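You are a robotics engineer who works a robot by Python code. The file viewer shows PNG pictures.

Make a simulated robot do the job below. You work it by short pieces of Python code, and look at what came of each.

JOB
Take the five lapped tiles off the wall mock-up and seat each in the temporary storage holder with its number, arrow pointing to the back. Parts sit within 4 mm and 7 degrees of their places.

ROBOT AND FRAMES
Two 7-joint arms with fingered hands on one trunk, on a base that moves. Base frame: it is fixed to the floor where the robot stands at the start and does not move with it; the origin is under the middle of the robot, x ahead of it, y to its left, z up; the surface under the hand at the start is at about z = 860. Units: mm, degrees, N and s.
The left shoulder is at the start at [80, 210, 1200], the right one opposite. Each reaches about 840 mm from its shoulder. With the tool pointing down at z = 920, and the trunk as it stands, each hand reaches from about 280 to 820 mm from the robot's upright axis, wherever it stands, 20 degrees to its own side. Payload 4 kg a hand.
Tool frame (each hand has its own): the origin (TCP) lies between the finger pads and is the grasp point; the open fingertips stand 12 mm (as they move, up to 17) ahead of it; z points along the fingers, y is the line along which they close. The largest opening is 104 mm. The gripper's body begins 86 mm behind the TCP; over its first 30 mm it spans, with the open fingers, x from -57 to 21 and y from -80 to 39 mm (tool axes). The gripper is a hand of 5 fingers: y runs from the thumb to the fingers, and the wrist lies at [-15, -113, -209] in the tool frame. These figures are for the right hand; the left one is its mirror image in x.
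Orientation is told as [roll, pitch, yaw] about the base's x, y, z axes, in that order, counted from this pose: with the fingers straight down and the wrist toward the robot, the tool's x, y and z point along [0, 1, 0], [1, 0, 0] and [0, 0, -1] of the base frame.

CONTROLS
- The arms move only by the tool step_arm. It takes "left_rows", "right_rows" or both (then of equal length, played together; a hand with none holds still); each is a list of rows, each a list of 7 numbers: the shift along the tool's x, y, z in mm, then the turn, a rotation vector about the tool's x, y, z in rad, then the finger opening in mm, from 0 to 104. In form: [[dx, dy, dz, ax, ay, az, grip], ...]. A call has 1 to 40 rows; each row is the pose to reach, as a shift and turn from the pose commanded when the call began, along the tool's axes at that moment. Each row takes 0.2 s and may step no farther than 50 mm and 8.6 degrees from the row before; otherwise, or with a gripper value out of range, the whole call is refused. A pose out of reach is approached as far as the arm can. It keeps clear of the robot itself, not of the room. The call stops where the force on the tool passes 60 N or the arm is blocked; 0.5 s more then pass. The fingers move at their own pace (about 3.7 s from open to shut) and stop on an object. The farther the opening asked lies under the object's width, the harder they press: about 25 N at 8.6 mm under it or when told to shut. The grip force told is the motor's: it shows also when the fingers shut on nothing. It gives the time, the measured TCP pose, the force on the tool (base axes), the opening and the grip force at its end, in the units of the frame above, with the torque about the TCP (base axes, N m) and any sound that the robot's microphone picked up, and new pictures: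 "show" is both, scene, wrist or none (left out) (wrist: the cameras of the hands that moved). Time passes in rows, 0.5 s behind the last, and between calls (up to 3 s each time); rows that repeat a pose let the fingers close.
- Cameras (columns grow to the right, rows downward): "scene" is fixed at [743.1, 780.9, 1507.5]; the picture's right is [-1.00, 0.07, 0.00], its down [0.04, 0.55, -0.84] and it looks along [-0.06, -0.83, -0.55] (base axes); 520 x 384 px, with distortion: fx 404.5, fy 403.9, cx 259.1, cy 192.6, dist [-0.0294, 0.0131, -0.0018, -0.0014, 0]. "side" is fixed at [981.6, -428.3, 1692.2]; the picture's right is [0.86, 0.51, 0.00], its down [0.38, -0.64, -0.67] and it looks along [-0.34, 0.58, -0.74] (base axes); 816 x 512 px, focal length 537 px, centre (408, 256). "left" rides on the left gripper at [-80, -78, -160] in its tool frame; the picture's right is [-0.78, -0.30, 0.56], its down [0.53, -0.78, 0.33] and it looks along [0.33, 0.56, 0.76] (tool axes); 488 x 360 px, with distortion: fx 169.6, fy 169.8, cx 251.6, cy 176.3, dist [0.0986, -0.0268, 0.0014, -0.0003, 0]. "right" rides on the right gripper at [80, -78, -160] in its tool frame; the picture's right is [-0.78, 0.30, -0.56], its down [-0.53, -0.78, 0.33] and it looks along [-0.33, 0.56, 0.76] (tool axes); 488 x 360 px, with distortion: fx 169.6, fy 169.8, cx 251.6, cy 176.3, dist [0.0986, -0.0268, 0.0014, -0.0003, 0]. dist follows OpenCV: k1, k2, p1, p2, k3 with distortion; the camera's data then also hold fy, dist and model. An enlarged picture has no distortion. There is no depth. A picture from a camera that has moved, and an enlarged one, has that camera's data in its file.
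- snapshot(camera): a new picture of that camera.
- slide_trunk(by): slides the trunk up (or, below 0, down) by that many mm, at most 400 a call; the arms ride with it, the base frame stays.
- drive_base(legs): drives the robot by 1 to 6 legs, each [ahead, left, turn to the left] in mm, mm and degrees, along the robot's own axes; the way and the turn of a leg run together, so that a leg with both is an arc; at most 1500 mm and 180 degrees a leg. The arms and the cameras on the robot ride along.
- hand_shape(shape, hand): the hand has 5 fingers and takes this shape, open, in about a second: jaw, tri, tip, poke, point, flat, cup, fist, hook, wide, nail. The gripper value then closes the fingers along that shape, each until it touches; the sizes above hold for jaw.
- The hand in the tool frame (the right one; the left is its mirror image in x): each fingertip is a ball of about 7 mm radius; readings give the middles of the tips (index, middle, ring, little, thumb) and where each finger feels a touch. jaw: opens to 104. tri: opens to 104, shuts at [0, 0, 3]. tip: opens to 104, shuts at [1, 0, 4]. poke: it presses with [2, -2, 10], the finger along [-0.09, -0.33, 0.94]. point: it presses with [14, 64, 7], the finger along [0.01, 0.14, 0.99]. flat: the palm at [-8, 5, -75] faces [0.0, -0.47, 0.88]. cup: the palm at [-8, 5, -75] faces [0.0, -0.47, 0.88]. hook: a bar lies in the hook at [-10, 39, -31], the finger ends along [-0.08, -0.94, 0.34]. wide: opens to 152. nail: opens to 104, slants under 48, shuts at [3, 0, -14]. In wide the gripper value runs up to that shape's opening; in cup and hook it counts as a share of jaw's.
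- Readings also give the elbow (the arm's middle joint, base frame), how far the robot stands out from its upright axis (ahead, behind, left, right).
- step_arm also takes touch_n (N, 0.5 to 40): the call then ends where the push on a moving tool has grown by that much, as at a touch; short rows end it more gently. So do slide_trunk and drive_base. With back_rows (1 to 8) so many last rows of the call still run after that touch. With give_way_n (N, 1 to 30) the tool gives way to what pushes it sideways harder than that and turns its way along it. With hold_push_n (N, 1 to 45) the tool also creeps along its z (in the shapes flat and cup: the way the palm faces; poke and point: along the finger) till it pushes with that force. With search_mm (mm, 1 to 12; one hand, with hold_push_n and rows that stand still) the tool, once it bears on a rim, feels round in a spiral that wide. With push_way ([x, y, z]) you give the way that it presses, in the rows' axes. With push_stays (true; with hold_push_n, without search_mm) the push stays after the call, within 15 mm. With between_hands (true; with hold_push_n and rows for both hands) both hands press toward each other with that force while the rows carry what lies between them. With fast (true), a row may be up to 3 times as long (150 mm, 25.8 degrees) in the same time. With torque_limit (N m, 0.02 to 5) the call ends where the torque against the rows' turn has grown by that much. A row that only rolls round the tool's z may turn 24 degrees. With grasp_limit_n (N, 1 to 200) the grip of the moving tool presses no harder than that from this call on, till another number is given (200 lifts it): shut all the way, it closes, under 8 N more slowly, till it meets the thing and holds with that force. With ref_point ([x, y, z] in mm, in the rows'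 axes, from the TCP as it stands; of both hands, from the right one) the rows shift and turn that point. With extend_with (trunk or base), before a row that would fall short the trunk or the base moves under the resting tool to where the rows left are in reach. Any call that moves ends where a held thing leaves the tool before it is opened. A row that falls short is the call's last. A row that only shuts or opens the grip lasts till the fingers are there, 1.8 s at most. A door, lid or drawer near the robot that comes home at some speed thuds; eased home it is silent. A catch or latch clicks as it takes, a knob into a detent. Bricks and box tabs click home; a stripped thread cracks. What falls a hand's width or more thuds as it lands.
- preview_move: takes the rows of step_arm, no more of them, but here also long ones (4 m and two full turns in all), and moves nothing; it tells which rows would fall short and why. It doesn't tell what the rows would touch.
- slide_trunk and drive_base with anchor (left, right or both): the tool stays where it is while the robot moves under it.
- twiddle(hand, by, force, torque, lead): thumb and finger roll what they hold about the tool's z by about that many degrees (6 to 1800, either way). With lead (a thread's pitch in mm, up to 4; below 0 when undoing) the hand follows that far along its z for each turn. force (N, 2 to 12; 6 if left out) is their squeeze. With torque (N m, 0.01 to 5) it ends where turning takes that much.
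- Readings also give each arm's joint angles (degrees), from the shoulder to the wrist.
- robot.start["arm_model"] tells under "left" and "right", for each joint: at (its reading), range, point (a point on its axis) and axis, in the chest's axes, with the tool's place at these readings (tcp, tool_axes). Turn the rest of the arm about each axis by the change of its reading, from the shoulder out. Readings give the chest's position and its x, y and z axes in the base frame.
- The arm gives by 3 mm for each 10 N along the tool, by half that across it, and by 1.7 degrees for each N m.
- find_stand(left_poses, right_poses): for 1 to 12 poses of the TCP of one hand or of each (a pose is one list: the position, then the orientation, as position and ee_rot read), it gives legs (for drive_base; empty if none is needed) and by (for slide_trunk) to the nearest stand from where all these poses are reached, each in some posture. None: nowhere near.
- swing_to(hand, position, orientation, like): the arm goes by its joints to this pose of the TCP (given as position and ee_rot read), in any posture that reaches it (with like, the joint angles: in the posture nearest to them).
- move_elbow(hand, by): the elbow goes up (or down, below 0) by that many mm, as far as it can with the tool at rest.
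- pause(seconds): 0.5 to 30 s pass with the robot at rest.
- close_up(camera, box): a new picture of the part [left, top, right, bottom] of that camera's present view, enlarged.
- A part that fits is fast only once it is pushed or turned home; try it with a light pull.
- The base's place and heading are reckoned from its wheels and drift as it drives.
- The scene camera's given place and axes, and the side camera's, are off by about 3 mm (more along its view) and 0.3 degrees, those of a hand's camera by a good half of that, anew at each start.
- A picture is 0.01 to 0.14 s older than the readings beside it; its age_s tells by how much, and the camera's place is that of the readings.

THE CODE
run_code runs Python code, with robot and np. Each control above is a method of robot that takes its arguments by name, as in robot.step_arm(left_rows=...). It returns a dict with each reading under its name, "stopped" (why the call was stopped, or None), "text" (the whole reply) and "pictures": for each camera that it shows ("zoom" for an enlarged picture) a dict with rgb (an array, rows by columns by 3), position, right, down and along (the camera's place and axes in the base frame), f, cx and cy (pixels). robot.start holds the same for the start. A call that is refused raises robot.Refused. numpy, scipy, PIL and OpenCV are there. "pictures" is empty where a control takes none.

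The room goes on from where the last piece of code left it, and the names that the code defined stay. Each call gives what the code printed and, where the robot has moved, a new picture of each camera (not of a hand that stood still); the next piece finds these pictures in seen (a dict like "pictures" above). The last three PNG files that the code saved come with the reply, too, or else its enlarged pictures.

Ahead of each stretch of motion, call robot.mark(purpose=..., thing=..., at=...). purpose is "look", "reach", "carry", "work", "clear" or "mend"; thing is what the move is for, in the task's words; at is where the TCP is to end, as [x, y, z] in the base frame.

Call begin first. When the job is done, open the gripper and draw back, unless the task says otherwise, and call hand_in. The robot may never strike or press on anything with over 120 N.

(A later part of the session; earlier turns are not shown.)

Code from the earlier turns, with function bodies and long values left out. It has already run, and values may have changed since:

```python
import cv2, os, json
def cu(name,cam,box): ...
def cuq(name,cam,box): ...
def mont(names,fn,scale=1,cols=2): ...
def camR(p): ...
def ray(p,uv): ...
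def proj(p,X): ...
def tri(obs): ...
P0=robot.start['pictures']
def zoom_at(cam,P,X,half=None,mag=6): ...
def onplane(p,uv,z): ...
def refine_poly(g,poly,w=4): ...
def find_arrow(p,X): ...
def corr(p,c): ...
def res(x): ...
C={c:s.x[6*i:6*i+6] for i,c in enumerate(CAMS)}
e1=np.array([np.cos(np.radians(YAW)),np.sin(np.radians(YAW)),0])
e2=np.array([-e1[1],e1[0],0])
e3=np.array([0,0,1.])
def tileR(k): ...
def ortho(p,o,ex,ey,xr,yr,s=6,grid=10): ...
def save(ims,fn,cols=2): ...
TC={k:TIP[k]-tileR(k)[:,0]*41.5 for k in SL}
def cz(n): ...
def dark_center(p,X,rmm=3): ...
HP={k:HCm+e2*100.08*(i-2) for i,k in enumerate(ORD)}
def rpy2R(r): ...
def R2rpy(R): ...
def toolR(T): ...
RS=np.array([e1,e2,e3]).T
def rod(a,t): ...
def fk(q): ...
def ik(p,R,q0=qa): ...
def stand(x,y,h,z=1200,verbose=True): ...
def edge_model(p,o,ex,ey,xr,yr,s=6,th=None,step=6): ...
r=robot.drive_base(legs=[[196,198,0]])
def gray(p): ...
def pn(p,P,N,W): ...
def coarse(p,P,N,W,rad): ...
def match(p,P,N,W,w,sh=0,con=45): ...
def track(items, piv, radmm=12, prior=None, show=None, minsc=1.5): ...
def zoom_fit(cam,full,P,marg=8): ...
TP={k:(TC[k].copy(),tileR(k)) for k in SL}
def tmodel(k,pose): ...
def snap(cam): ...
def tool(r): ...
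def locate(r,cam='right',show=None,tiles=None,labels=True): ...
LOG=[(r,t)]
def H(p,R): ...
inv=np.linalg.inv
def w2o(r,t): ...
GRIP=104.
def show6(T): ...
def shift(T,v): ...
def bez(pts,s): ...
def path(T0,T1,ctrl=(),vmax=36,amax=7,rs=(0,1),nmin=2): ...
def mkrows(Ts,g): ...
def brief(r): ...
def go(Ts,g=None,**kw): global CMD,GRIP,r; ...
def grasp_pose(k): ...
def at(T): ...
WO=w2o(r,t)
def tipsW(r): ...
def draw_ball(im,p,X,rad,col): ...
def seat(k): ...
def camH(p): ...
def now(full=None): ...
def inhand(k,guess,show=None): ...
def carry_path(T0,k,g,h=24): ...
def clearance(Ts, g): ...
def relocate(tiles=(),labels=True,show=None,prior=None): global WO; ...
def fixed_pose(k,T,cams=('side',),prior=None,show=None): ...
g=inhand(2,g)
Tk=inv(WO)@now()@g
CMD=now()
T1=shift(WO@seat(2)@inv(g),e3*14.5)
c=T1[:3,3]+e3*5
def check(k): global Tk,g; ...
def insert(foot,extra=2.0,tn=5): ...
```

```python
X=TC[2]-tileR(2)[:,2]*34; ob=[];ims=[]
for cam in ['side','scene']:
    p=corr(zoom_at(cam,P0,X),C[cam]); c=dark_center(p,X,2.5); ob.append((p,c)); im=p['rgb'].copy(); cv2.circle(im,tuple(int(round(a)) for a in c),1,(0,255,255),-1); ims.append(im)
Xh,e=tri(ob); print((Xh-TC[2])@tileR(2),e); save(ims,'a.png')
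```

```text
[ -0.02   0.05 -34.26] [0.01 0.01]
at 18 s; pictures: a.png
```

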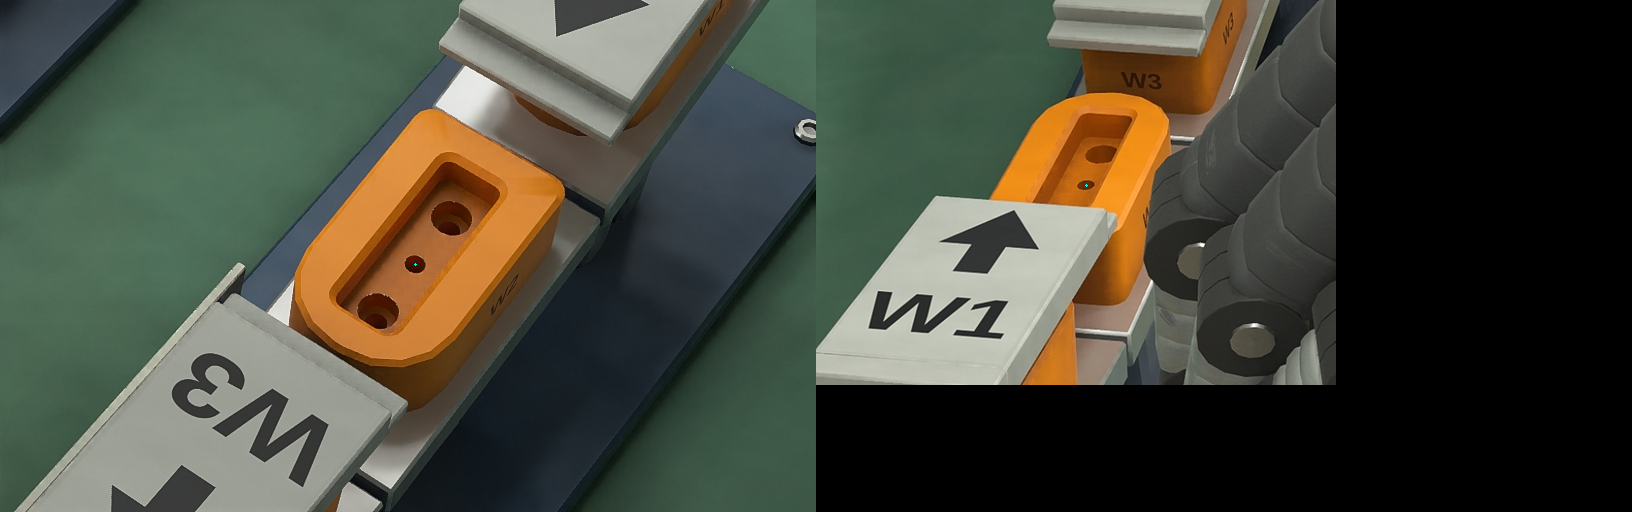

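```python
def seat(k): return H(HP[k]+e3*34.4,RS)
G=H([-5.5,-1.3,-4.8],np.diag([-1,1,-1.]))
WO_wall=w2o(*LOG[1])
def release_and_reach(k,nxt):
    global CMD,WO,WO_stor
    WO_stor=WO.copy(); CMD=now(); TP[k]=(seat(k)[:3,3],RS)
    T1=shift(CMD,e3*32)
    robot.mark(purpose='clear',thing='tile W%d'%k,at=at(T1))
    go([CMD]+[shift(CMD,e3*d) for d in (5,18,32)],72)
    if r['stopped'] or nxt is None: return
    WO=WO_wall.copy(); Tg=grasp_pose(nxt); n=-Tg[:3,2]; Tpre=shift(Tg,n*28)
    c1=CMD[:3,3].copy(); c1[2]=1060
    Ts=path(CMD,Tpre,[c1,Tpre[:3,3]+n*75-e1*20],rs=(0.0,0.97),amax=8)
    tips=np.array([[6,50,11,1],[-28,50,7,1],[0,-50,11,1]]).T
    print('low',np.array([[((T@tips)[:3].T@e1).max()-TC[3]@e1,(T@tips)[2].min()] for T in Ts]).round().T)
    pv=robot.preview_move(right_rows=mkrows(Ts+[Tg],72))['text']; print(pv.split('\n')[0])
    if pv.startswith('every row'):
        robot.mark(purpose='reach',thing='tile W%d'%nxt,at=at(Tg)); go(Ts,72)
release_and_reach(2,1)
```

```text
stopped: None
time_s: 20.5
right_position: [594.0, -130.6, 971.9]
right_ee_rot: [-0.1, 1.3, 80.7]
right_wrist_force: [-0.1, 0.4, 0.5]
right_torque: [0.02, 0.0, 0.01]
right_opening: 73.2
right_gripper_force: 0.0
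right_fingertips: [[5.9, 43.3, 3.9], [-11.4, 42.8, 4.2], [-27.8, 42.9, -0.2], [-41.3, 45.1, -13.0], [0.0, -44.3, 3.6]]
right_joint angles: [76.0, 62.5, -64.3, 92.8, 96.4, -102.0, -65.7]
right_elbow: [321.4, -277.6, 1053.7]
right joints allow a turn about the tool's z of: [130.0, -130.0]
robot x, y, heading: [196.1, 191.8, -0.2]
chest position: [200.1, 192.7, 1199.4]
meas-cmd [ 1.04  0.41 -0.34 -0.12  0.02  0.16]
low [[-206. -197. -179. -160. -142. -124. -106.  -89.  -72.  -55.  -40.  -24.   -9.    5.   20.   35.   45.   49.]
 [ 971.  989. 1007. 1018. 1027. 1034. 1040. 1045. 1049. 1052. 1054. 1056. 1056. 1054. 1050. 1040. 1028. 1018.]]
every row is in reach
stopped: None
time_s: 25.2
right_position: [896.5, 237.7, 1029.6]
right_ee_rot: [13.8, 0.2, -9.9]
right_wrist_force: [0.4, 0.1, 0.2]
right_torque: [0.01, 0.02, 0.03]
right_opening: 73.2
right_gripper_force: 0.0
right_fingertips: [[5.9, 43.3, 3.9], [-11.4, 42.8, 4.2], [-27.8, 42.9, -0.2], [-41.3, 45.1, -13.0], [0.0, -44.3, 3.6]]
right_joint angles: [-1.6, 85.6, -70.6, 45.8, 49.1, -69.3, 61.6]
right_elbow: [571.9, -29.1, 1172.8]
right joints allow a turn about the tool's z of: [40.0, -80.0]
robot x, y, heading: [196.1, 191.8, -0.2]
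chest position: [199.5, 194.8, 1199.6]
meas-cmd [-0.52  0.65  2.2   0.23 -0.19  0.1 ]
at 25 s; pictures: scene, right, side
```

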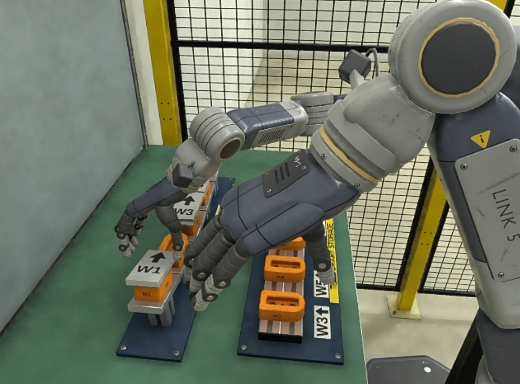

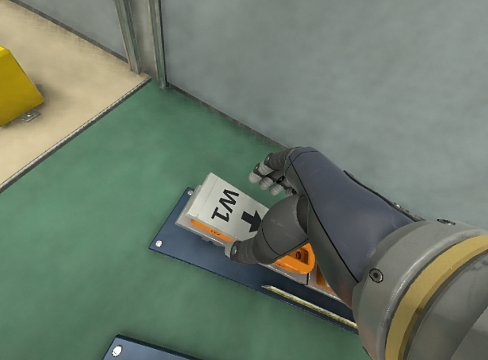

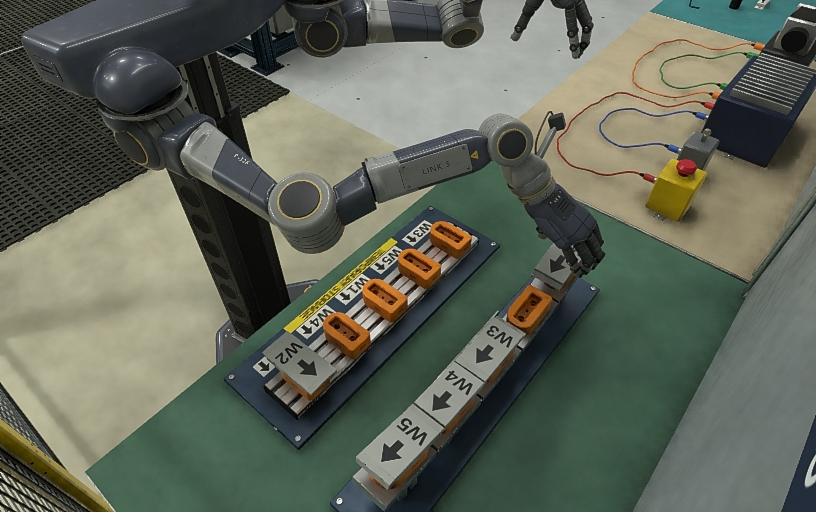

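```python
print('W2 seat',show6(inv(seat(2))@fixed_pose(2,seat(2),prior=[2,2,2,5,5,.05])))
def grasp(k):
    global CMD,g,WO_wall
    relocate(tiles=[k],labels=False); CMD=now(); WO_wall=WO.copy()
    Tg=grasp_pose(k); d=show6(inv(CMD)@Tg); print('to grasp',d)
    if np.abs(d[:2]).max()>6 or abs(d[2]-28)>6 or np.abs(d[3:]).max()>2: print('CHECK'); return False
    Ts=path(CMD,Tg,[Tg[:3,3]-Tg[:3,2]*12],vmax=15)
    go(Ts+[Tg],[72]*len(Ts)+[43])
    g=inhand(k,G); return not r['stopped']
ok=grasp(1)
save([zoom_at('scene',P0,tool(r)[0],mag=6)['rgb']],'a.png',1)
```

```text
fixed [-0.03 -0.07  0.51 -0.04 -0.24 -0.  ] [289] 0.11
W2 seat [ 0.   -0.24 -0.   -0.02 -0.07  0.51]
relocate [ 0.04  0.04  0.15 -0.64 -0.47 -0.45] [259] 0.13
to grasp [ 0.71 -0.15 26.28 -0.22  0.29 -0.09]
stopped: None
time_s: 27.6
right_position: [897.2, 243.2, 1003.8]
right_ee_rot: [14.4, -0.2, -9.9]
right_wrist_force: [0.3, 0.3, 0.3]
right_torque: [-0.01, 0.0, 0.01]
right_opening: 46.2
right_gripper_force: 16.4
right_fingertips: [[6.1, 32.3, 3.6], [-10.9, 31.6, 3.9], [-27.7, 32.5, 0.4], [-42.8, 27.7, -12.5], [1.4, -32.9, 3.0]]
right_touch: [[5.8, 28.0, 4.2], [-11.1, 26.3, 4.1], [-28.9, 26.7, 0.3], -, [1.1, -28.3, 2.7]]
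right_joint angles: [-2.0, 83.6, -72.9, 45.5, 48.4, -66.1, 63.5]
right_elbow: [571.3, -27.5, 1161.3]
right joints allow a turn about the tool's z of: [40.0, -80.0]
robot x, y, heading: [196.1, 191.8, -0.2]
chest position: [201.2, 195.2, 1199.0]
meas-cmd [-0.73  0.97  0.27 -0.23  0.38  0.14]
in hand [-4.97 -2.52 -4.82] [-0.53 -0.16  1.32] [225] 0.14
at 28 s; pictures: scene, right, side, a.png
```

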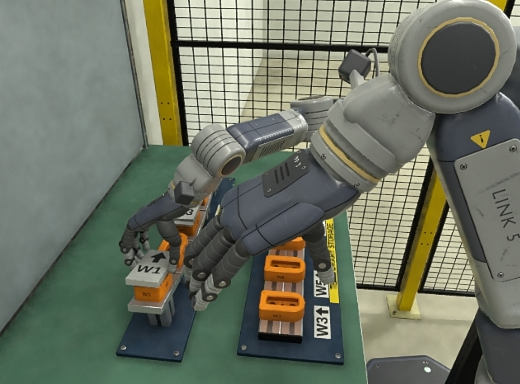

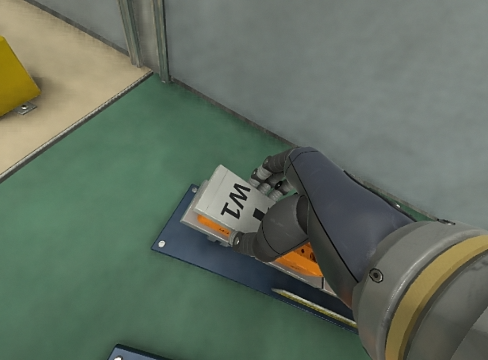

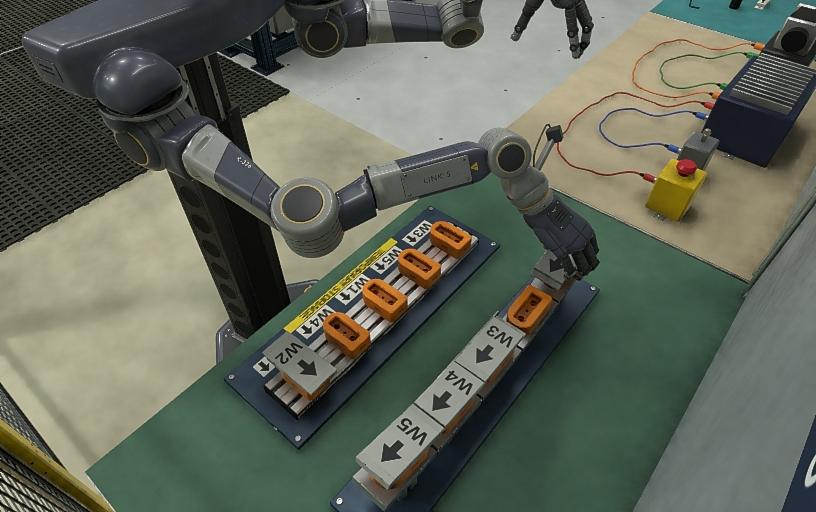

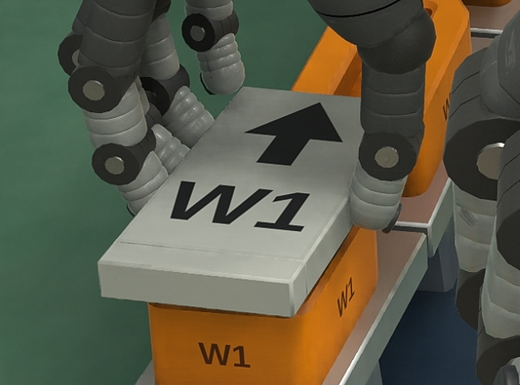

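```python
def carry(k,h=19):
    global WO,CMD
    TP.pop(k,None); n=-CMD[:3,2]
    Ts=[shift(CMD,n*d) for d in (2,6,12,20,30)]
    WO=WO_stor.copy(); T0=Ts[-1]
    T1=shift(WO@seat(k)@inv(g),e3*h)
    c1=T0[:3,3]+n*50-e1*45; c2=T1[:3,3].copy(); c2[2]=1065
    Ts+=path(T0,T1,[c1,c2],rs=(0.1,0.93),amax=8)
    cl=clearance(Ts,g); print(len(Ts),cl)
    pv=robot.preview_move(right_rows=mkrows(Ts,GRIP))['text']; print(pv.split('\n')[0])
    if pv.startswith('every row') and cl[5:-1].min()>8:
        robot.mark(purpose='carry',thing='tile W%d'%k,at=at(shift(T1,-e3*h))); go(Ts)
    else: print('NOT MOVED')
carry(1)
```

```text
22 [ 0.  0.  0.  7. 17. 24. 36. 52. 64. 75. 74. 75. 78. 81. 87. 91. 84. 73. 60. 39. 18.  7.]
every row is in reach
stopped: None
time_s: 32.4
right_position: [630.8, 67.7, 958.3]
right_ee_rot: [0.0, -0.1, 81.3]
right_wrist_force: [-0.7, 0.8, -0.4]
right_torque: [-0.03, -0.03, -0.02]
right_opening: 48.3
right_gripper_force: 15.1
right_fingertips: [[5.6, 30.8, 3.3], [-11.3, 31.5, 4.7], [-27.1, 31.8, -0.7], [-42.8, 27.7, -12.5], [0.2, -33.8, 3.1]]
right_touch: [[5.7, 26.7, 3.6], [-10.9, 26.8, 3.4], [-26.4, 25.7, 1.1], -, [-0.2, -29.3, 3.5]]
right_joint angles: [52.5, 63.5, -73.8, 100.8, 89.2, -80.5, -39.4]
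right_elbow: [421.4, -238.2, 1060.8]
right joints allow a turn about the tool's z of: [180.0, -150.0]
robot x, y, heading: [196.1, 191.8, -0.2]
chest position: [199.4, 194.7, 1201.3]
meas-cmd [-0.35  0.32  1.02 -0.57 -0.15  0.2 ]
at 32 s; pictures: scene, right, side
```

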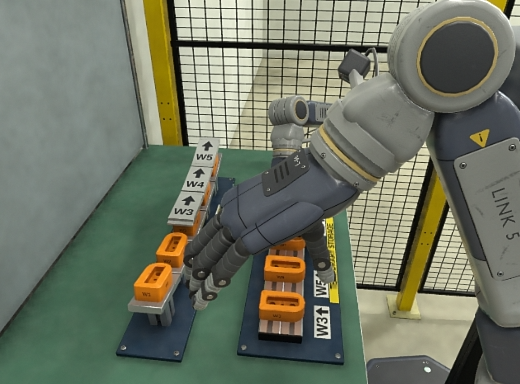

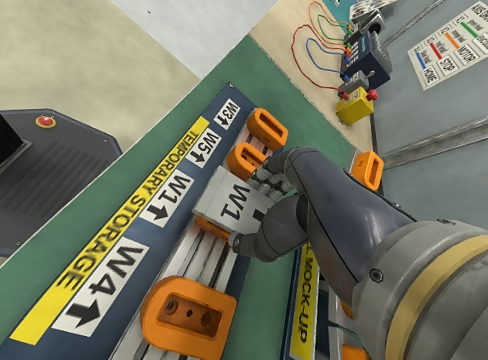

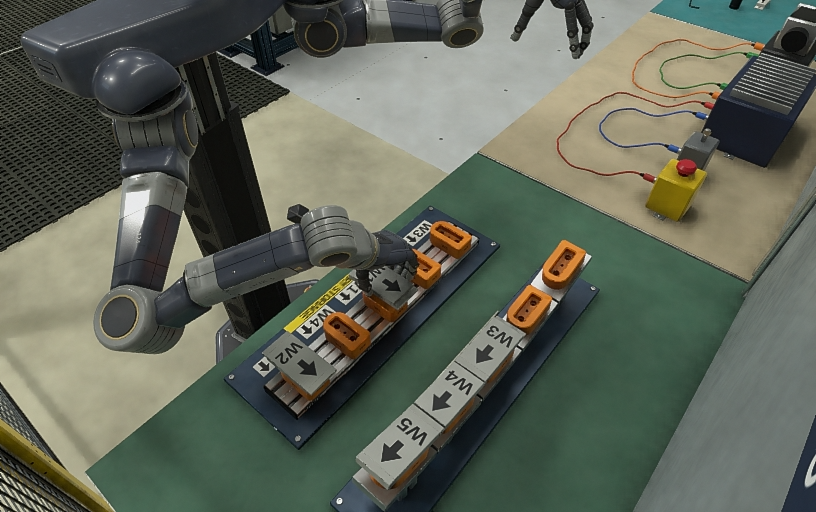

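```python
f=check(1)
save([zoom_at('side',P0,seat(1)[:3,3],mag=5)['rgb']],'a.png',1)
```

```text
rest-cmd [-1.46  0.29  3.3  -0.38 -0.21  0.1 ]
relocate [-0.1   0.03 -0.01 -0.23 -1.14 -2.35] [253, 257, 261, 265] 0.18
in hand [-5.17 -3.47 -4.67] [-0.52 -0.56  0.73] [225] 0.17
tile-seat [ 1.68  0.49 17.9   0.47 -0.61  0.5 ] foot [ 2.03  0.76 17.9 ]
at 32 s; pictures: a.png
```

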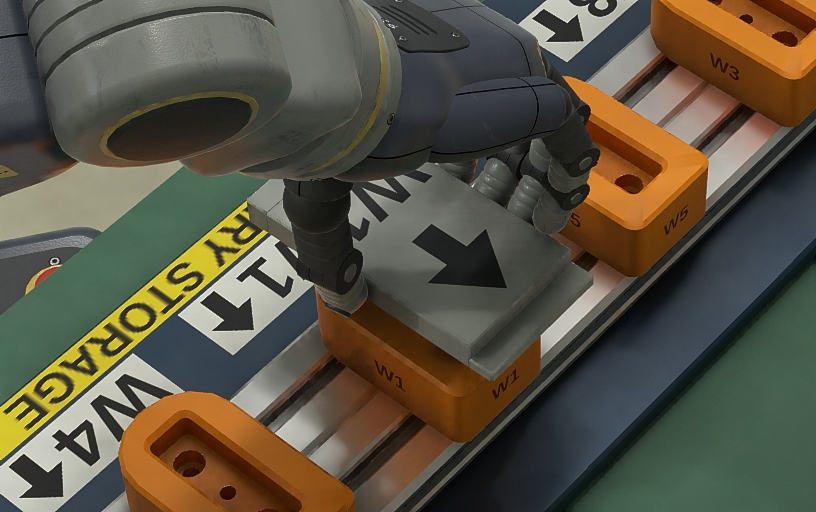

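```python
def insert(k,tn=5):
    global CMD
    CMD=now(); T1=WO@seat(k)@inv(g); h=CMD[2,3]-T1[2,3]
    hs=[x for x in [15,12.5,9,5,2,0.3,-1,-2] if x<h-1]
    go([shift(T1,e3*x) for x in hs],touch_n=tn)
    return check(k)
f=insert(1)
save([zoom_at('side',P0,seat(1)[:3,3],mag=5)['rgb']],'a.png',1)
```

```text
stopped: None
time_s: 34.4
right_position: [629.0, 67.9, 939.1]
right_ee_rot: [0.4, 0.6, 80.8]
right_wrist_force: [-1.2, -1.2, 1.6]
right_torque: [-0.04, 0.03, 0.01]
right_opening: 48.3
right_gripper_force: 15.7
right_fingertips: [[5.6, 30.8, 3.3], [-11.3, 31.5, 4.7], [-27.1, 31.8, -0.7], [-42.8, 27.7, -12.5], [0.2, -33.8, 3.1]]
right_touch: [[5.7, 26.8, 3.8], [-10.4, 25.7, 4.0], [-26.9, 26.3, 0.0], -, [-0.5, -29.3, 2.2]]
right_joint angles: [53.2, 61.4, -75.8, 100.5, 86.9, -79.6, -40.0]
right_elbow: [414.1, -239.7, 1052.8]
right joints allow a turn about the tool's z of: [180.0, -150.0]
robot x, y, heading: [196.1, 191.8, -0.2]
chest position: [199.0, 194.7, 1201.3]
meas-cmd [ 1.24  0.39 -2.95  0.04 -0.16  0.1 ]
rest-cmd [ 0.74 -1.01 -3.02  0.05 -0.15 -0.04]
relocate [ 0.05 -0.05  0.06 -0.25 -0.32  1.34] [252, 256, 261, 266] 0.18
in hand [-5.2  -3.49 -4.81] [-0.53 -0.28  0.69] [225] 0.18
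tile-seat [-0.48 -0.65 -0.15 -0.1   0.18  0.03] foot [-0.58 -0.7  -0.15]
at 34 s; pictures: scene, right, side, a.png
```

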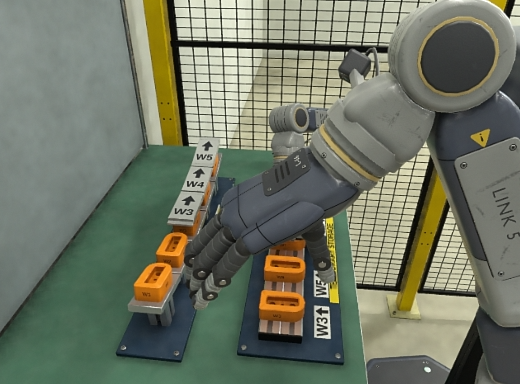

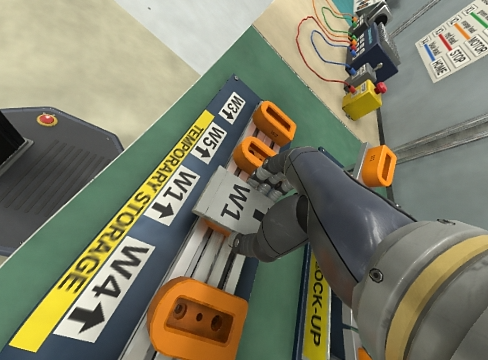

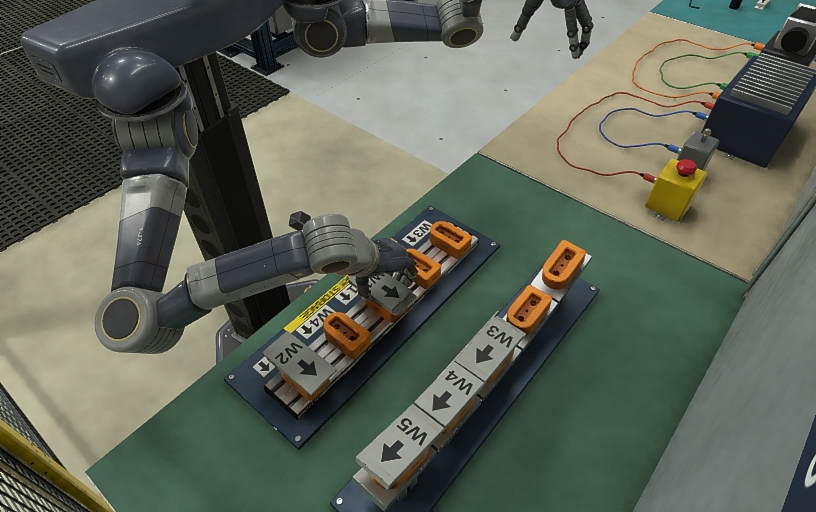

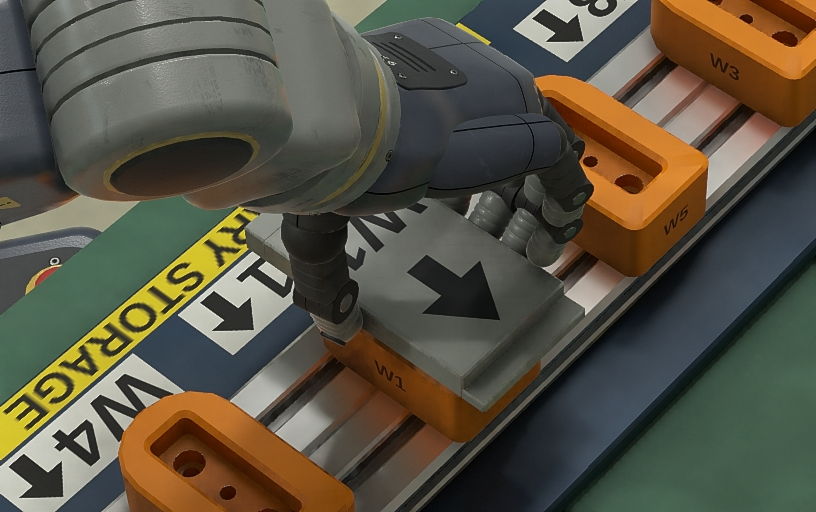

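```python
release_and_reach(1,3)
```

```text
stopped: None
time_s: 37.1
right_position: [628.2, 66.5, 970.4]
right_ee_rot: [0.4, 0.6, 80.8]
right_wrist_force: [0.1, -0.3, -0.5]
right_torque: [-0.01, -0.02, -0.01]
right_opening: 72.7
right_gripper_force: 0.0
right_fingertips: [[6.1, 43.1, 3.4], [-11.2, 43.2, 4.2], [-27.5, 44.0, -0.6], [-41.9, 44.6, -13.1], [0.7, -44.0, 3.0]]
right_joint angles: [52.0, 65.5, -72.6, 101.2, 90.6, -81.6, -37.2]
right_elbow: [423.2, -241.9, 1074.3]
right joints allow a turn about the tool's z of: [180.0, -150.0]
robot x, y, heading: [196.1, 191.8, -0.2]
chest position: [199.1, 194.7, 1201.0]
meas-cmd [ 1.06 -0.09  0.79 -0.01 -0.01  0.14]
low [[-206. -194. -172. -149. -127. -105.  -84.  -64.  -45.  -26.   -7.   11.   31.   44.   49.]
 [ 971.  990. 1008. 1019. 1026. 1032. 1036. 1038. 1039. 1039. 1036. 1031. 1020. 1004.  993.]]
every row is in reach
stopped: None
time_s: 40.6
right_position: [857.1, 32.8, 1001.0]
right_ee_rot: [-0.3, 0.3, -9.7]
right_wrist_force: [-0.1, -0.4, 0.3]
right_torque: [-0.01, -0.03, -0.03]
right_opening: 72.7
right_gripper_force: 0.1
right_fingertips: [[6.1, 43.1, 3.4], [-11.2, 43.2, 4.2], [-27.5, 44.0, -0.6], [-41.9, 44.6, -13.1], [1.1, -43.8, 3.4]]
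right_joint angles: [26.7, 81.9, -75.4, 69.6, 48.9, -76.8, 50.7]
right_elbow: [532.2, -168.9, 1156.2]
right joints allow a turn about the tool's z of: [80.0, -90.0]
robot x, y, heading: [196.1, 191.8, -0.2]
chest position: [199.7, 195.1, 1201.1]
meas-cmd [ 0.78 -3.18  3.23  0.31 -0.32 -0.01]
at 41 s; pictures: scene, right, side
```

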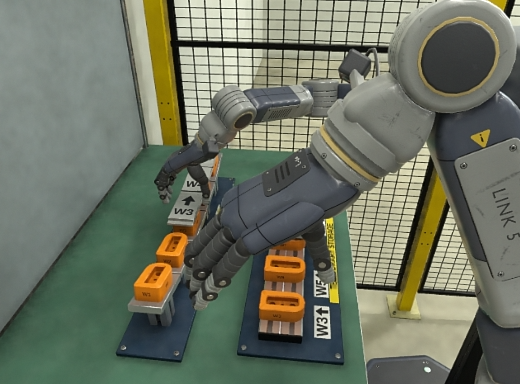

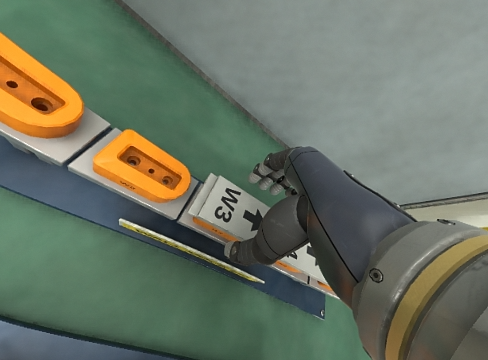

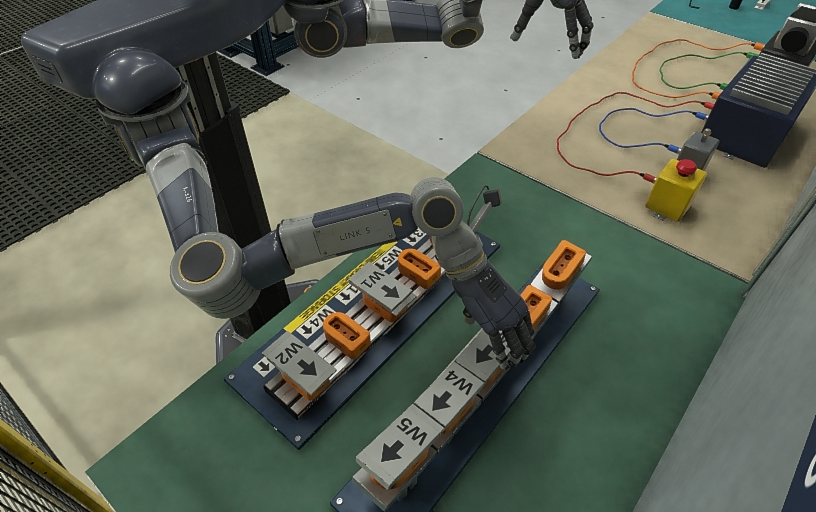

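```python
print('W1 seat',show6(inv(seat(1))@fixed_pose(1,seat(1),prior=[2,2,2,5,5,.05])))
G=H([-5.5,-1.8,-4.8],np.diag([-1,1,-1.]))
ok=grasp(3)
save([zoom_at('scene',P0,tool(r)[0],mag=6)['rgb']],'a.png',1)
```

```text
fixed [-0.   -0.07 -0.11 -0.48 -0.57 -0.  ] [277] 0.08
W1 seat [-0.38 -0.64 -0.    0.01 -0.07 -0.11]
relocate [ 0.05 -0.04 -0.04  0.13  0.82  0.53] [261] 0.11
to grasp [-0.31  2.39 24.69 -0.47  0.34  0.18]
stopped: None
time_s: 43.0
right_position: [861.2, 31.7, 977.4]
right_ee_rot: [0.2, -0.1, -9.8]
right_wrist_force: [-0.3, 0.4, -0.6]
right_torque: [-0.01, 0.0, 0.0]
right_opening: 45.7
right_gripper_force: 15.4
right_fingertips: [[6.5, 31.9, 3.2], [-10.9, 31.3, 3.8], [-27.8, 31.8, 0.5], [-41.9, 28.8, -11.8], [1.4, -33.1, 2.4]]
right_touch: [[5.1, 27.9, 4.7], [-10.5, 28.6, 4.0], [-28.1, 26.8, -0.1], -, [1.0, -28.5, 3.1]]
right_joint angles: [27.2, 79.5, -77.4, 69.5, 47.1, -73.6, 51.9]
right_elbow: [529.4, -168.3, 1143.2]
right joints allow a turn about the tool's z of: [80.0, -90.0]
robot x, y, heading: [196.1, 191.8, -0.2]
chest position: [199.8, 195.0, 1201.6]
meas-cmd [-0.48  0.55 -0.64 -0.06  0.12  0.06]
in hand [-5.03 -2.2  -4.11] [-0.27 -0.16  2.27] [230] 0.14
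at 43 s; pictures: scene, right, side, a.png
```

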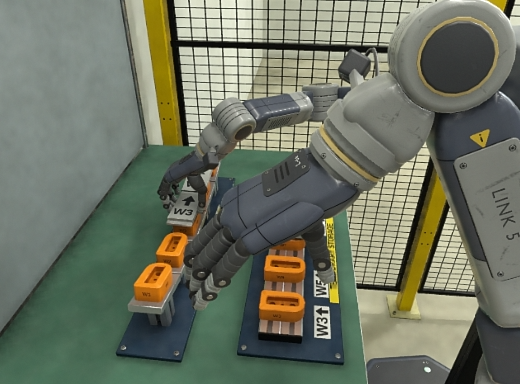

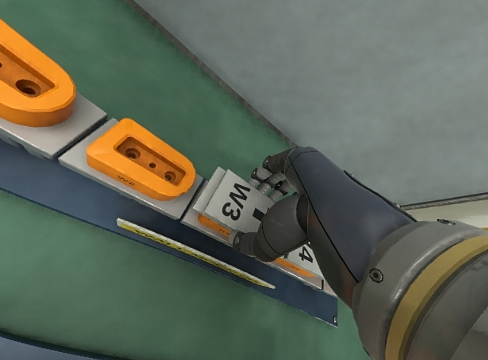

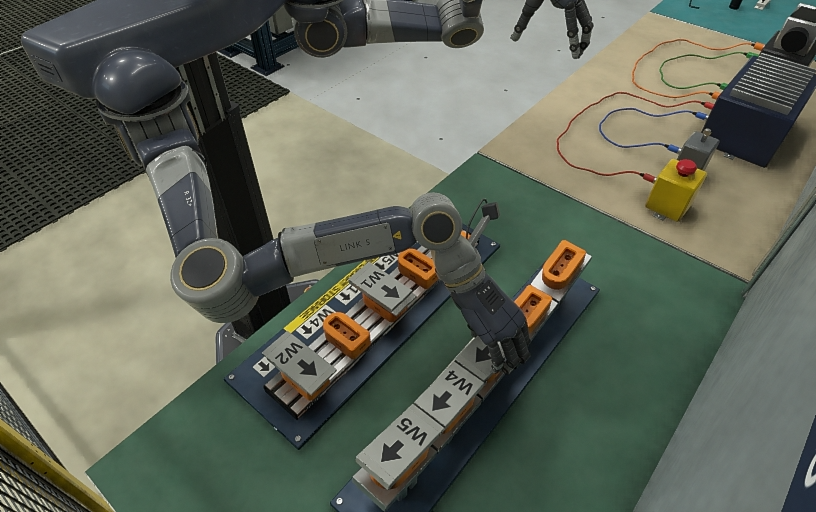

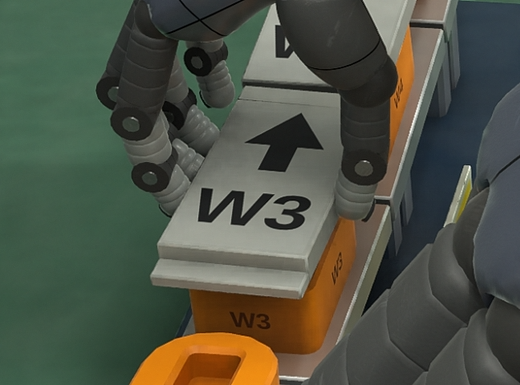

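```python
g=inhand(3,g)
carry(3)
```

```text
in hand [-5.04 -2.21 -4.12] [-0.27 -0.16  2.27] [230] 0.14
22 [ 0.  0.  0.  8. 18. 25. 36. 49. 61. 71. 76. 80. 86. 90. 86. 83. 77. 70. 59. 39. 18.  7.]
every row is in reach
stopped: None
time_s: 48.5
right_position: [664.7, 263.8, 959.3]
right_ee_rot: [0.0, 0.1, 81.9]
right_wrist_force: [0.4, 0.3, -1.0]
right_torque: [-0.01, 0.02, 0.03]
right_opening: 47.9
right_gripper_force: 14.9
right_fingertips: [[6.5, 31.9, 3.2], [-10.9, 31.3, 3.8], [-27.4, 32.7, 0.3], [-42.5, 27.0, -11.9], [-1.2, -33.9, 2.8]]
right_touch: [[6.1, 26.5, 3.1], [-11.5, 26.6, 4.8], [-27.1, 26.3, 0.3], -, [-0.4, -28.4, 3.6]]
right_joint angles: [16.7, 71.2, -74.5, 83.8, 81.9, -67.7, -21.3]
right_elbow: [538.8, -116.0, 1099.1]
right joints allow a turn about the tool's z of: [210.0, -100.0]
robot x, y, heading: [196.1, 191.8, -0.2]
chest position: [199.5, 195.4, 1199.4]
meas-cmd [-0.8   1.06 -0.23 -0.16 -0.12  0.59]
at 49 s; pictures: scene, right, side, 254_zoom.png
```

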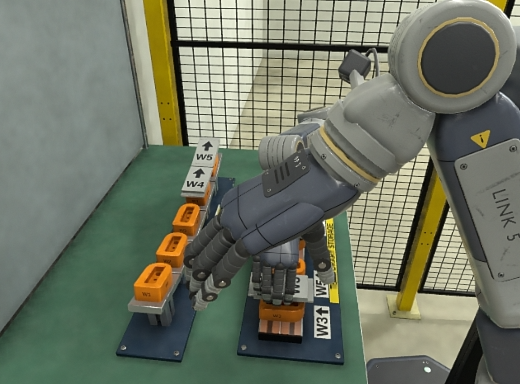

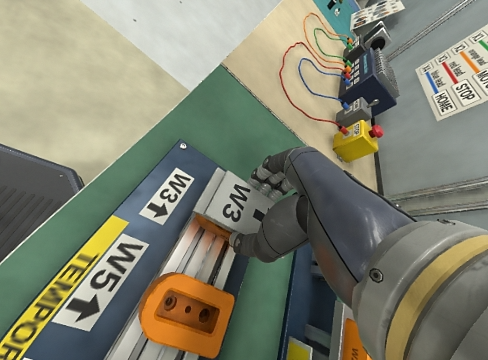

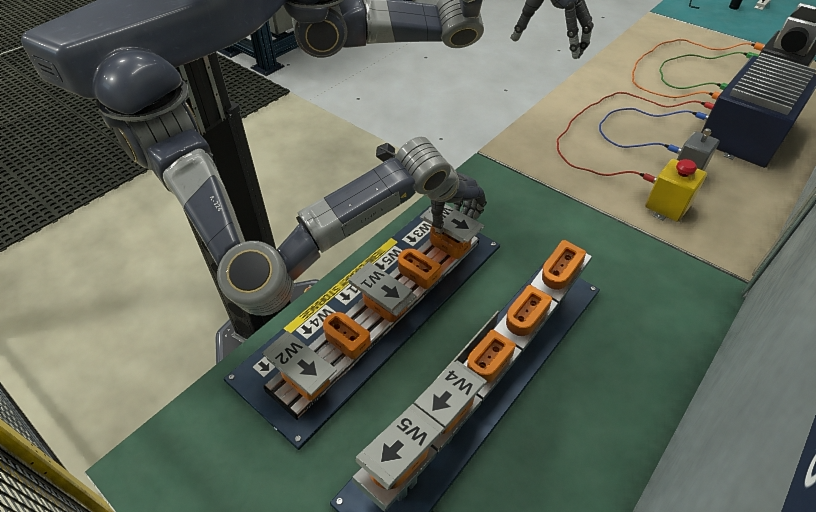

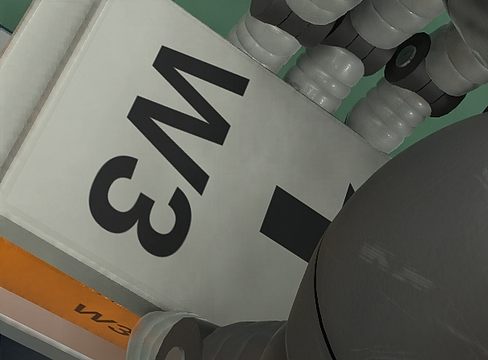

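```python
f=check(3)
print('side',show6(inv(seat(3))@fixed_pose(3,Tk,prior=[.2,.2,1,5,5,.05])))
save([zoom_at('side',P0,seat(3)[:3,3],mag=5)['rgb'],zoom_at('scene',P0,seat(3)[:3,3],mag=5)['rgb']],'a.png',2)
```

```text
rest-cmd [-2.1  -0.76  0.85 -0.11 -0.17  0.48]
relocate [-0.13 -0.11 -0.06 -1.04 -0.3  -0.9 ] [263, 268] 0.24
in hand [-5.84 -2.85 -4.17] [-0.45  0.39  0.88] [227] 0.1
tile-seat [ 3.91 -0.87 19.09  0.39  0.52  0.97] foot [ 3.61 -0.65 19.09]
fixed [-0.11 -0.25 -0.   -0.2   0.24 -0.  ] [192] 0.13
side [ 3.67 -0.67 19.09  0.33  0.25  0.97]
at 49 s; pictures: a.png
```

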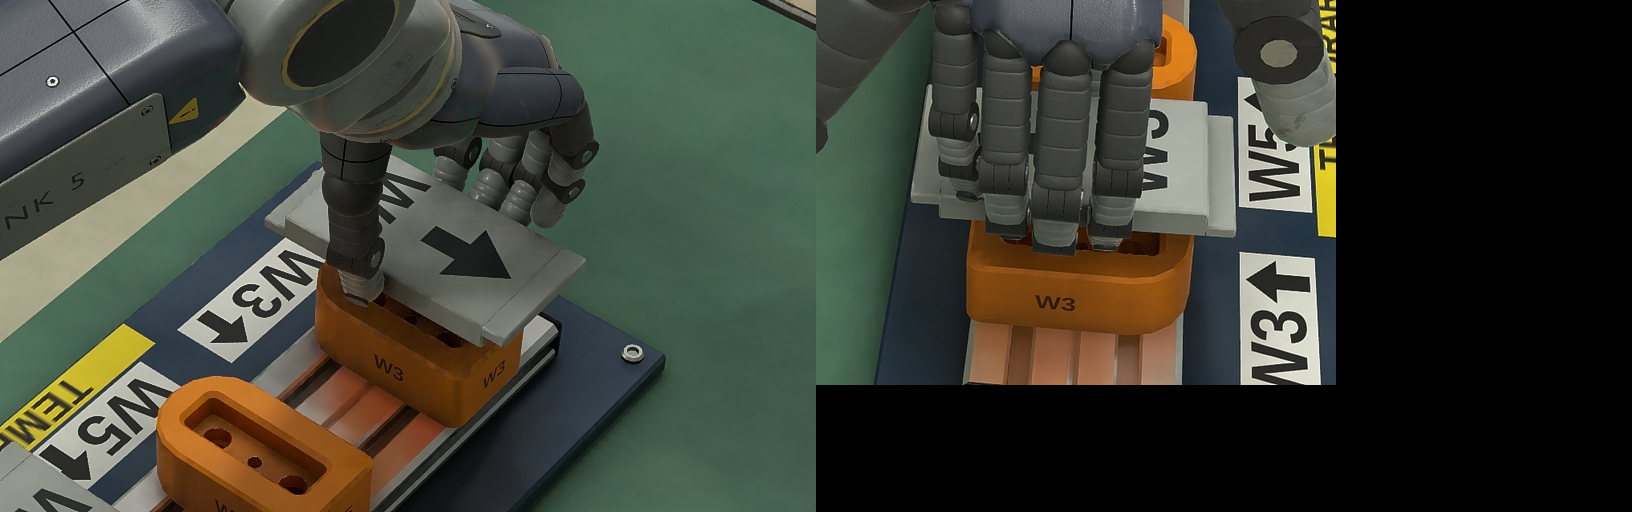

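```python
f=insert(3)
save([zoom_at('side',P0,seat(3)[:3,3],mag=5)['rgb']],'a.png',1)
```

```text
stopped: None
time_s: 50.3
right_position: [661.5, 266.3, 939.6]
right_ee_rot: [-0.6, 0.4, 81.5]
right_wrist_force: [0.5, 0.2, 0.2]
right_torque: [0.05, -0.01, -0.02]
right_opening: 47.9
right_gripper_force: 14.9
right_fingertips: [[6.5, 31.9, 3.2], [-10.9, 31.3, 3.8], [-27.4, 32.7, 0.3], [-42.5, 27.0, -11.9], [-1.2, -33.9, 2.8]]
right_touch: [[6.1, 27.4, 4.2], [-11.4, 27.2, 4.0], [-27.1, 27.0, -0.5], -, [-0.6, -29.7, 3.1]]
right_joint angles: [16.7, 69.1, -76.3, 84.2, 79.1, -65.9, -20.6]
right_elbow: [535.4, -118.4, 1091.3]
right joints allow a turn about the tool's z of: [200.0, -100.0]
robot x, y, heading: [196.1, 191.8, -0.2]
chest position: [199.4, 195.4, 1199.4]
meas-cmd [ 1.11  2.77 -2.58 -0.16 -0.05 -0.46]
rest-cmd [-0.48  1.58 -1.65  0.07  0.08 -0.56]
relocate [ 0.02 -0.03  0.05  0.21  1.22  0.23] [263, 269] 0.23
in hand [-5.87 -2.87 -4.29] [-0.47  0.62  0.85] [225] 0.1
tile-seat [ 0.5   0.41 -0.47 -0.09  0.35  0.53] foot [ 0.3   0.36 -0.47]
at 50 s; pictures: scene, right, side, a.png
```

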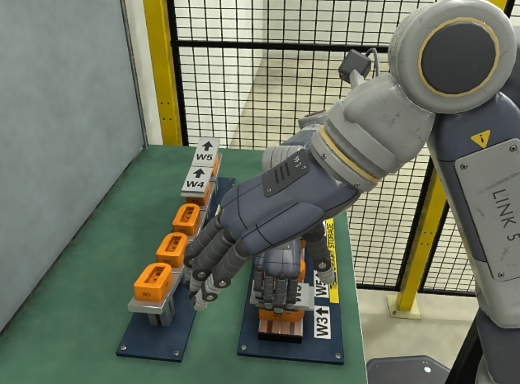

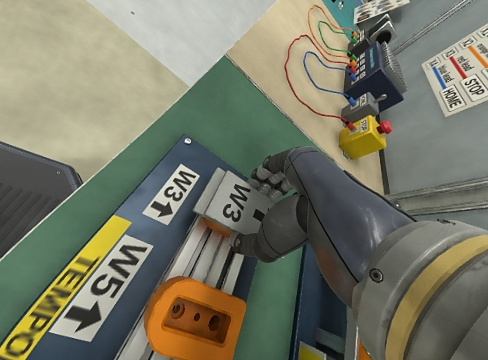

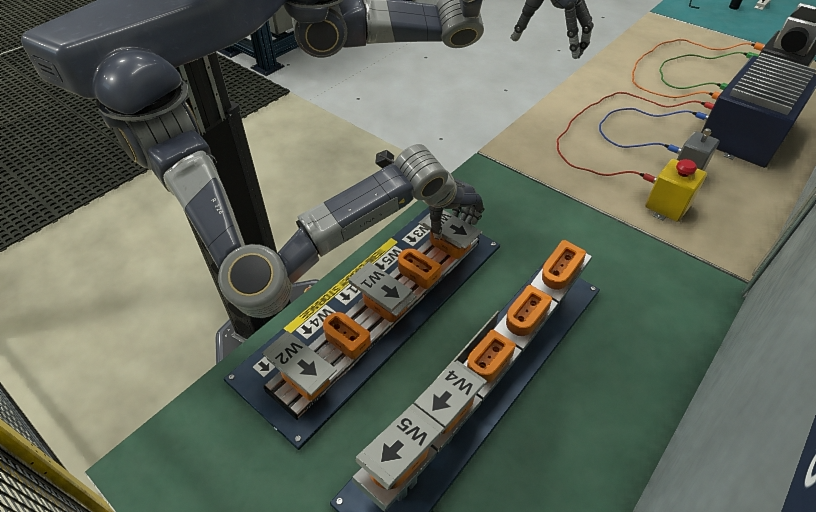

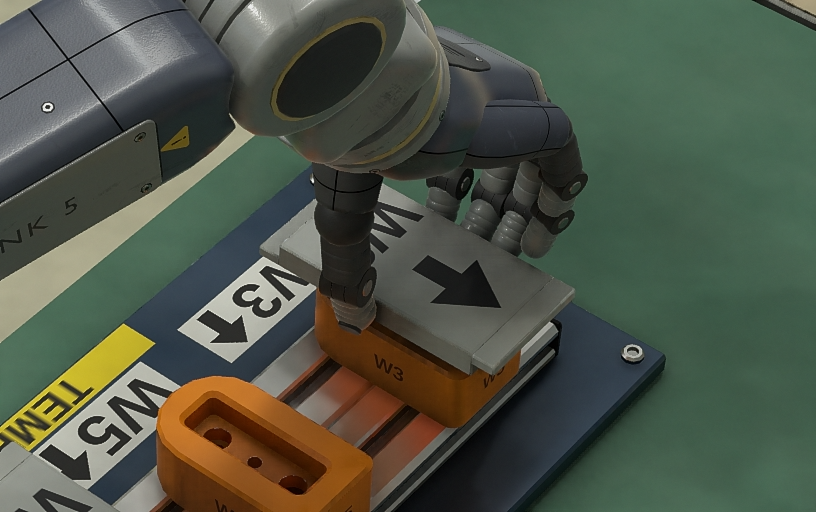

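```python
release_and_reach(3,5)
```

```text
stopped: None
time_s: 52.4
right_position: [661.9, 264.5, 970.7]
right_ee_rot: [-0.6, 0.5, 81.5]
right_wrist_force: [1.1, -0.2, -0.1]
right_torque: [-0.01, -0.01, 0.0]
right_opening: 72.4
right_gripper_force: 0.1
right_fingertips: [[6.5, 42.7, 3.5], [-11.0, 42.9, 3.5], [-27.0, 43.8, 0.3], [-43.2, 45.3, -12.9], [-0.5, -44.0, 2.8]]
right_joint angles: [16.3, 73.1, -74.4, 85.0, 81.9, -68.4, -18.7]
right_elbow: [543.0, -117.0, 1105.1]
right joints allow a turn about the tool's z of: [200.0, -100.0]
robot x, y, heading: [196.1, 191.8, -0.2]
chest position: [200.8, 195.1, 1199.2]
meas-cmd [ 0.93 -0.5  -0.   -0.13 -0.13  0.1 ]
low [[-206. -197. -179. -160. -142. -123. -105.  -88.  -71.  -55.  -39.  -24.   -9.    6.   20.   35.   45.   49.]
 [ 970.  988. 1004. 1016. 1024. 1031. 1037. 1042. 1046. 1049. 1051. 1052. 1052. 1050. 1047. 1038. 1026. 1017.]]
every row is in reach
stopped: None
time_s: 57.0
right_position: [822.0, -174.7, 1028.0]
right_ee_rot: [-13.8, -0.2, -10.1]
right_wrist_force: [0.0, 0.1, -0.2]
right_torque: [0.02, 0.01, 0.01]
right_opening: 72.4
right_gripper_force: 0.1
right_fingertips: [[6.5, 42.7, 3.5], [-11.0, 42.9, 3.5], [-27.0, 43.8, 0.3], [-43.2, 45.3, -12.9], [-0.5, -44.0, 2.8]]
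right_joint angles: [49.3, 84.7, -75.2, 75.4, 50.3, -77.6, 29.5]
right_elbow: [454.2, -257.5, 1164.5]
right joints allow a turn about the tool's z of: [110.0, -90.0]
robot x, y, heading: [196.1, 191.8, -0.2]
chest position: [199.9, 193.6, 1199.4]
meas-cmd [-1.1  -3.18  1.11 -0.07  0.12  0.38]
at 57 s; pictures: scene, right, side
```

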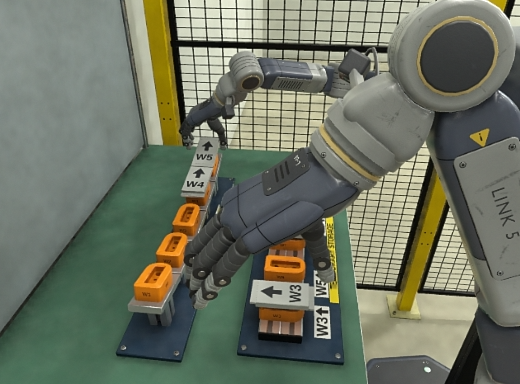

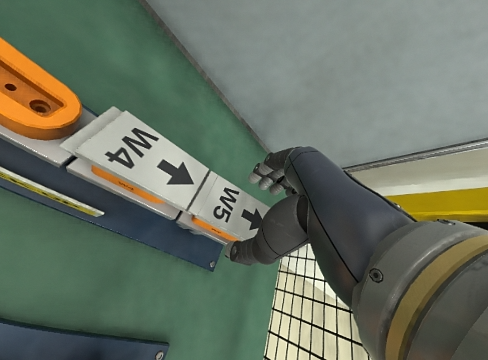

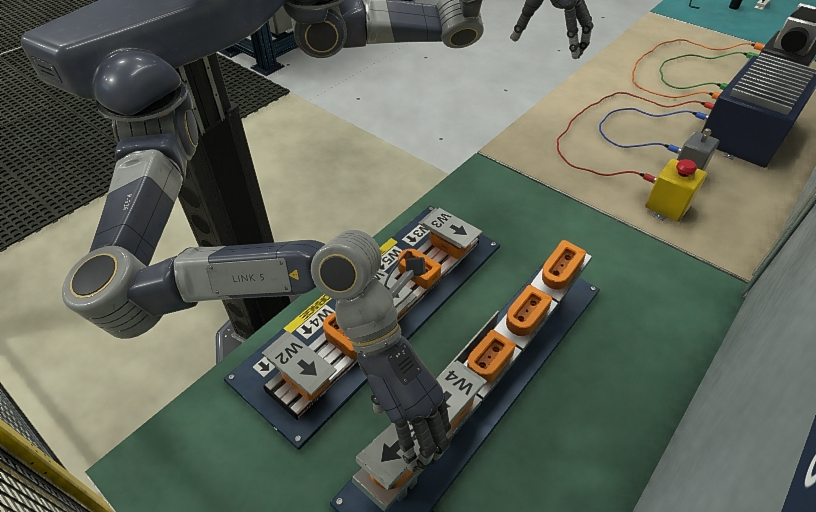

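```python
print('W3 seat',show6(inv(seat(3))@fixed_pose(3,seat(3),cams=('side','scene'))))
ok=grasp(5)
save([zoom_at('scene',P0,tool(r)[0],mag=6)['rgb']],'a.png',1)
```

```text
fixed [ 0.   -0.04  0.52  0.34  0.34 -0.2 ] [277, 280] 0.1
W3 seat [ 0.28  0.39 -0.2   0.01 -0.04  0.52]
relocate [ 0.07  0.03 -0.03 -0.21  0.52 -0.4 ] [283] 0.15
to grasp [ 1.25  3.05 26.64  0.06 -0.12 -0.26]
stopped: None
time_s: 59.5
right_position: [822.9, -180.9, 1000.5]
right_ee_rot: [-13.8, -0.2, -10.1]
right_wrist_force: [1.8, 0.2, -0.4]
right_torque: [0.0, 0.02, 0.05]
right_opening: 46.2
right_gripper_force: 17.4
right_fingertips: [[6.0, 32.3, 4.1], [-11.7, 31.9, 4.4], [-28.4, 32.6, 0.0], [-42.7, 27.2, -12.3], [1.5, -32.7, 2.6]]
right_touch: [[5.6, 27.8, 4.2], [-10.8, 27.5, 4.7], [-28.1, 27.8, 0.4], -, [1.1, -27.8, 3.1]]
right_joint angles: [50.2, 82.1, -77.8, 75.1, 48.6, -74.2, 30.0]
right_elbow: [446.0, -256.6, 1157.1]
right joints allow a turn about the tool's z of: [110.0, -90.0]
robot x, y, heading: [196.1, 191.8, -0.2]
chest position: [199.9, 192.6, 1200.4]
meas-cmd [-0.85 -0.95  0.96 -0.11  0.06  0.36]
in hand [-4.93 -2.3  -6.29] [-1.6  -0.08  1.  ] [244] 0.18
at 59 s; pictures: scene, right, side, a.png
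```

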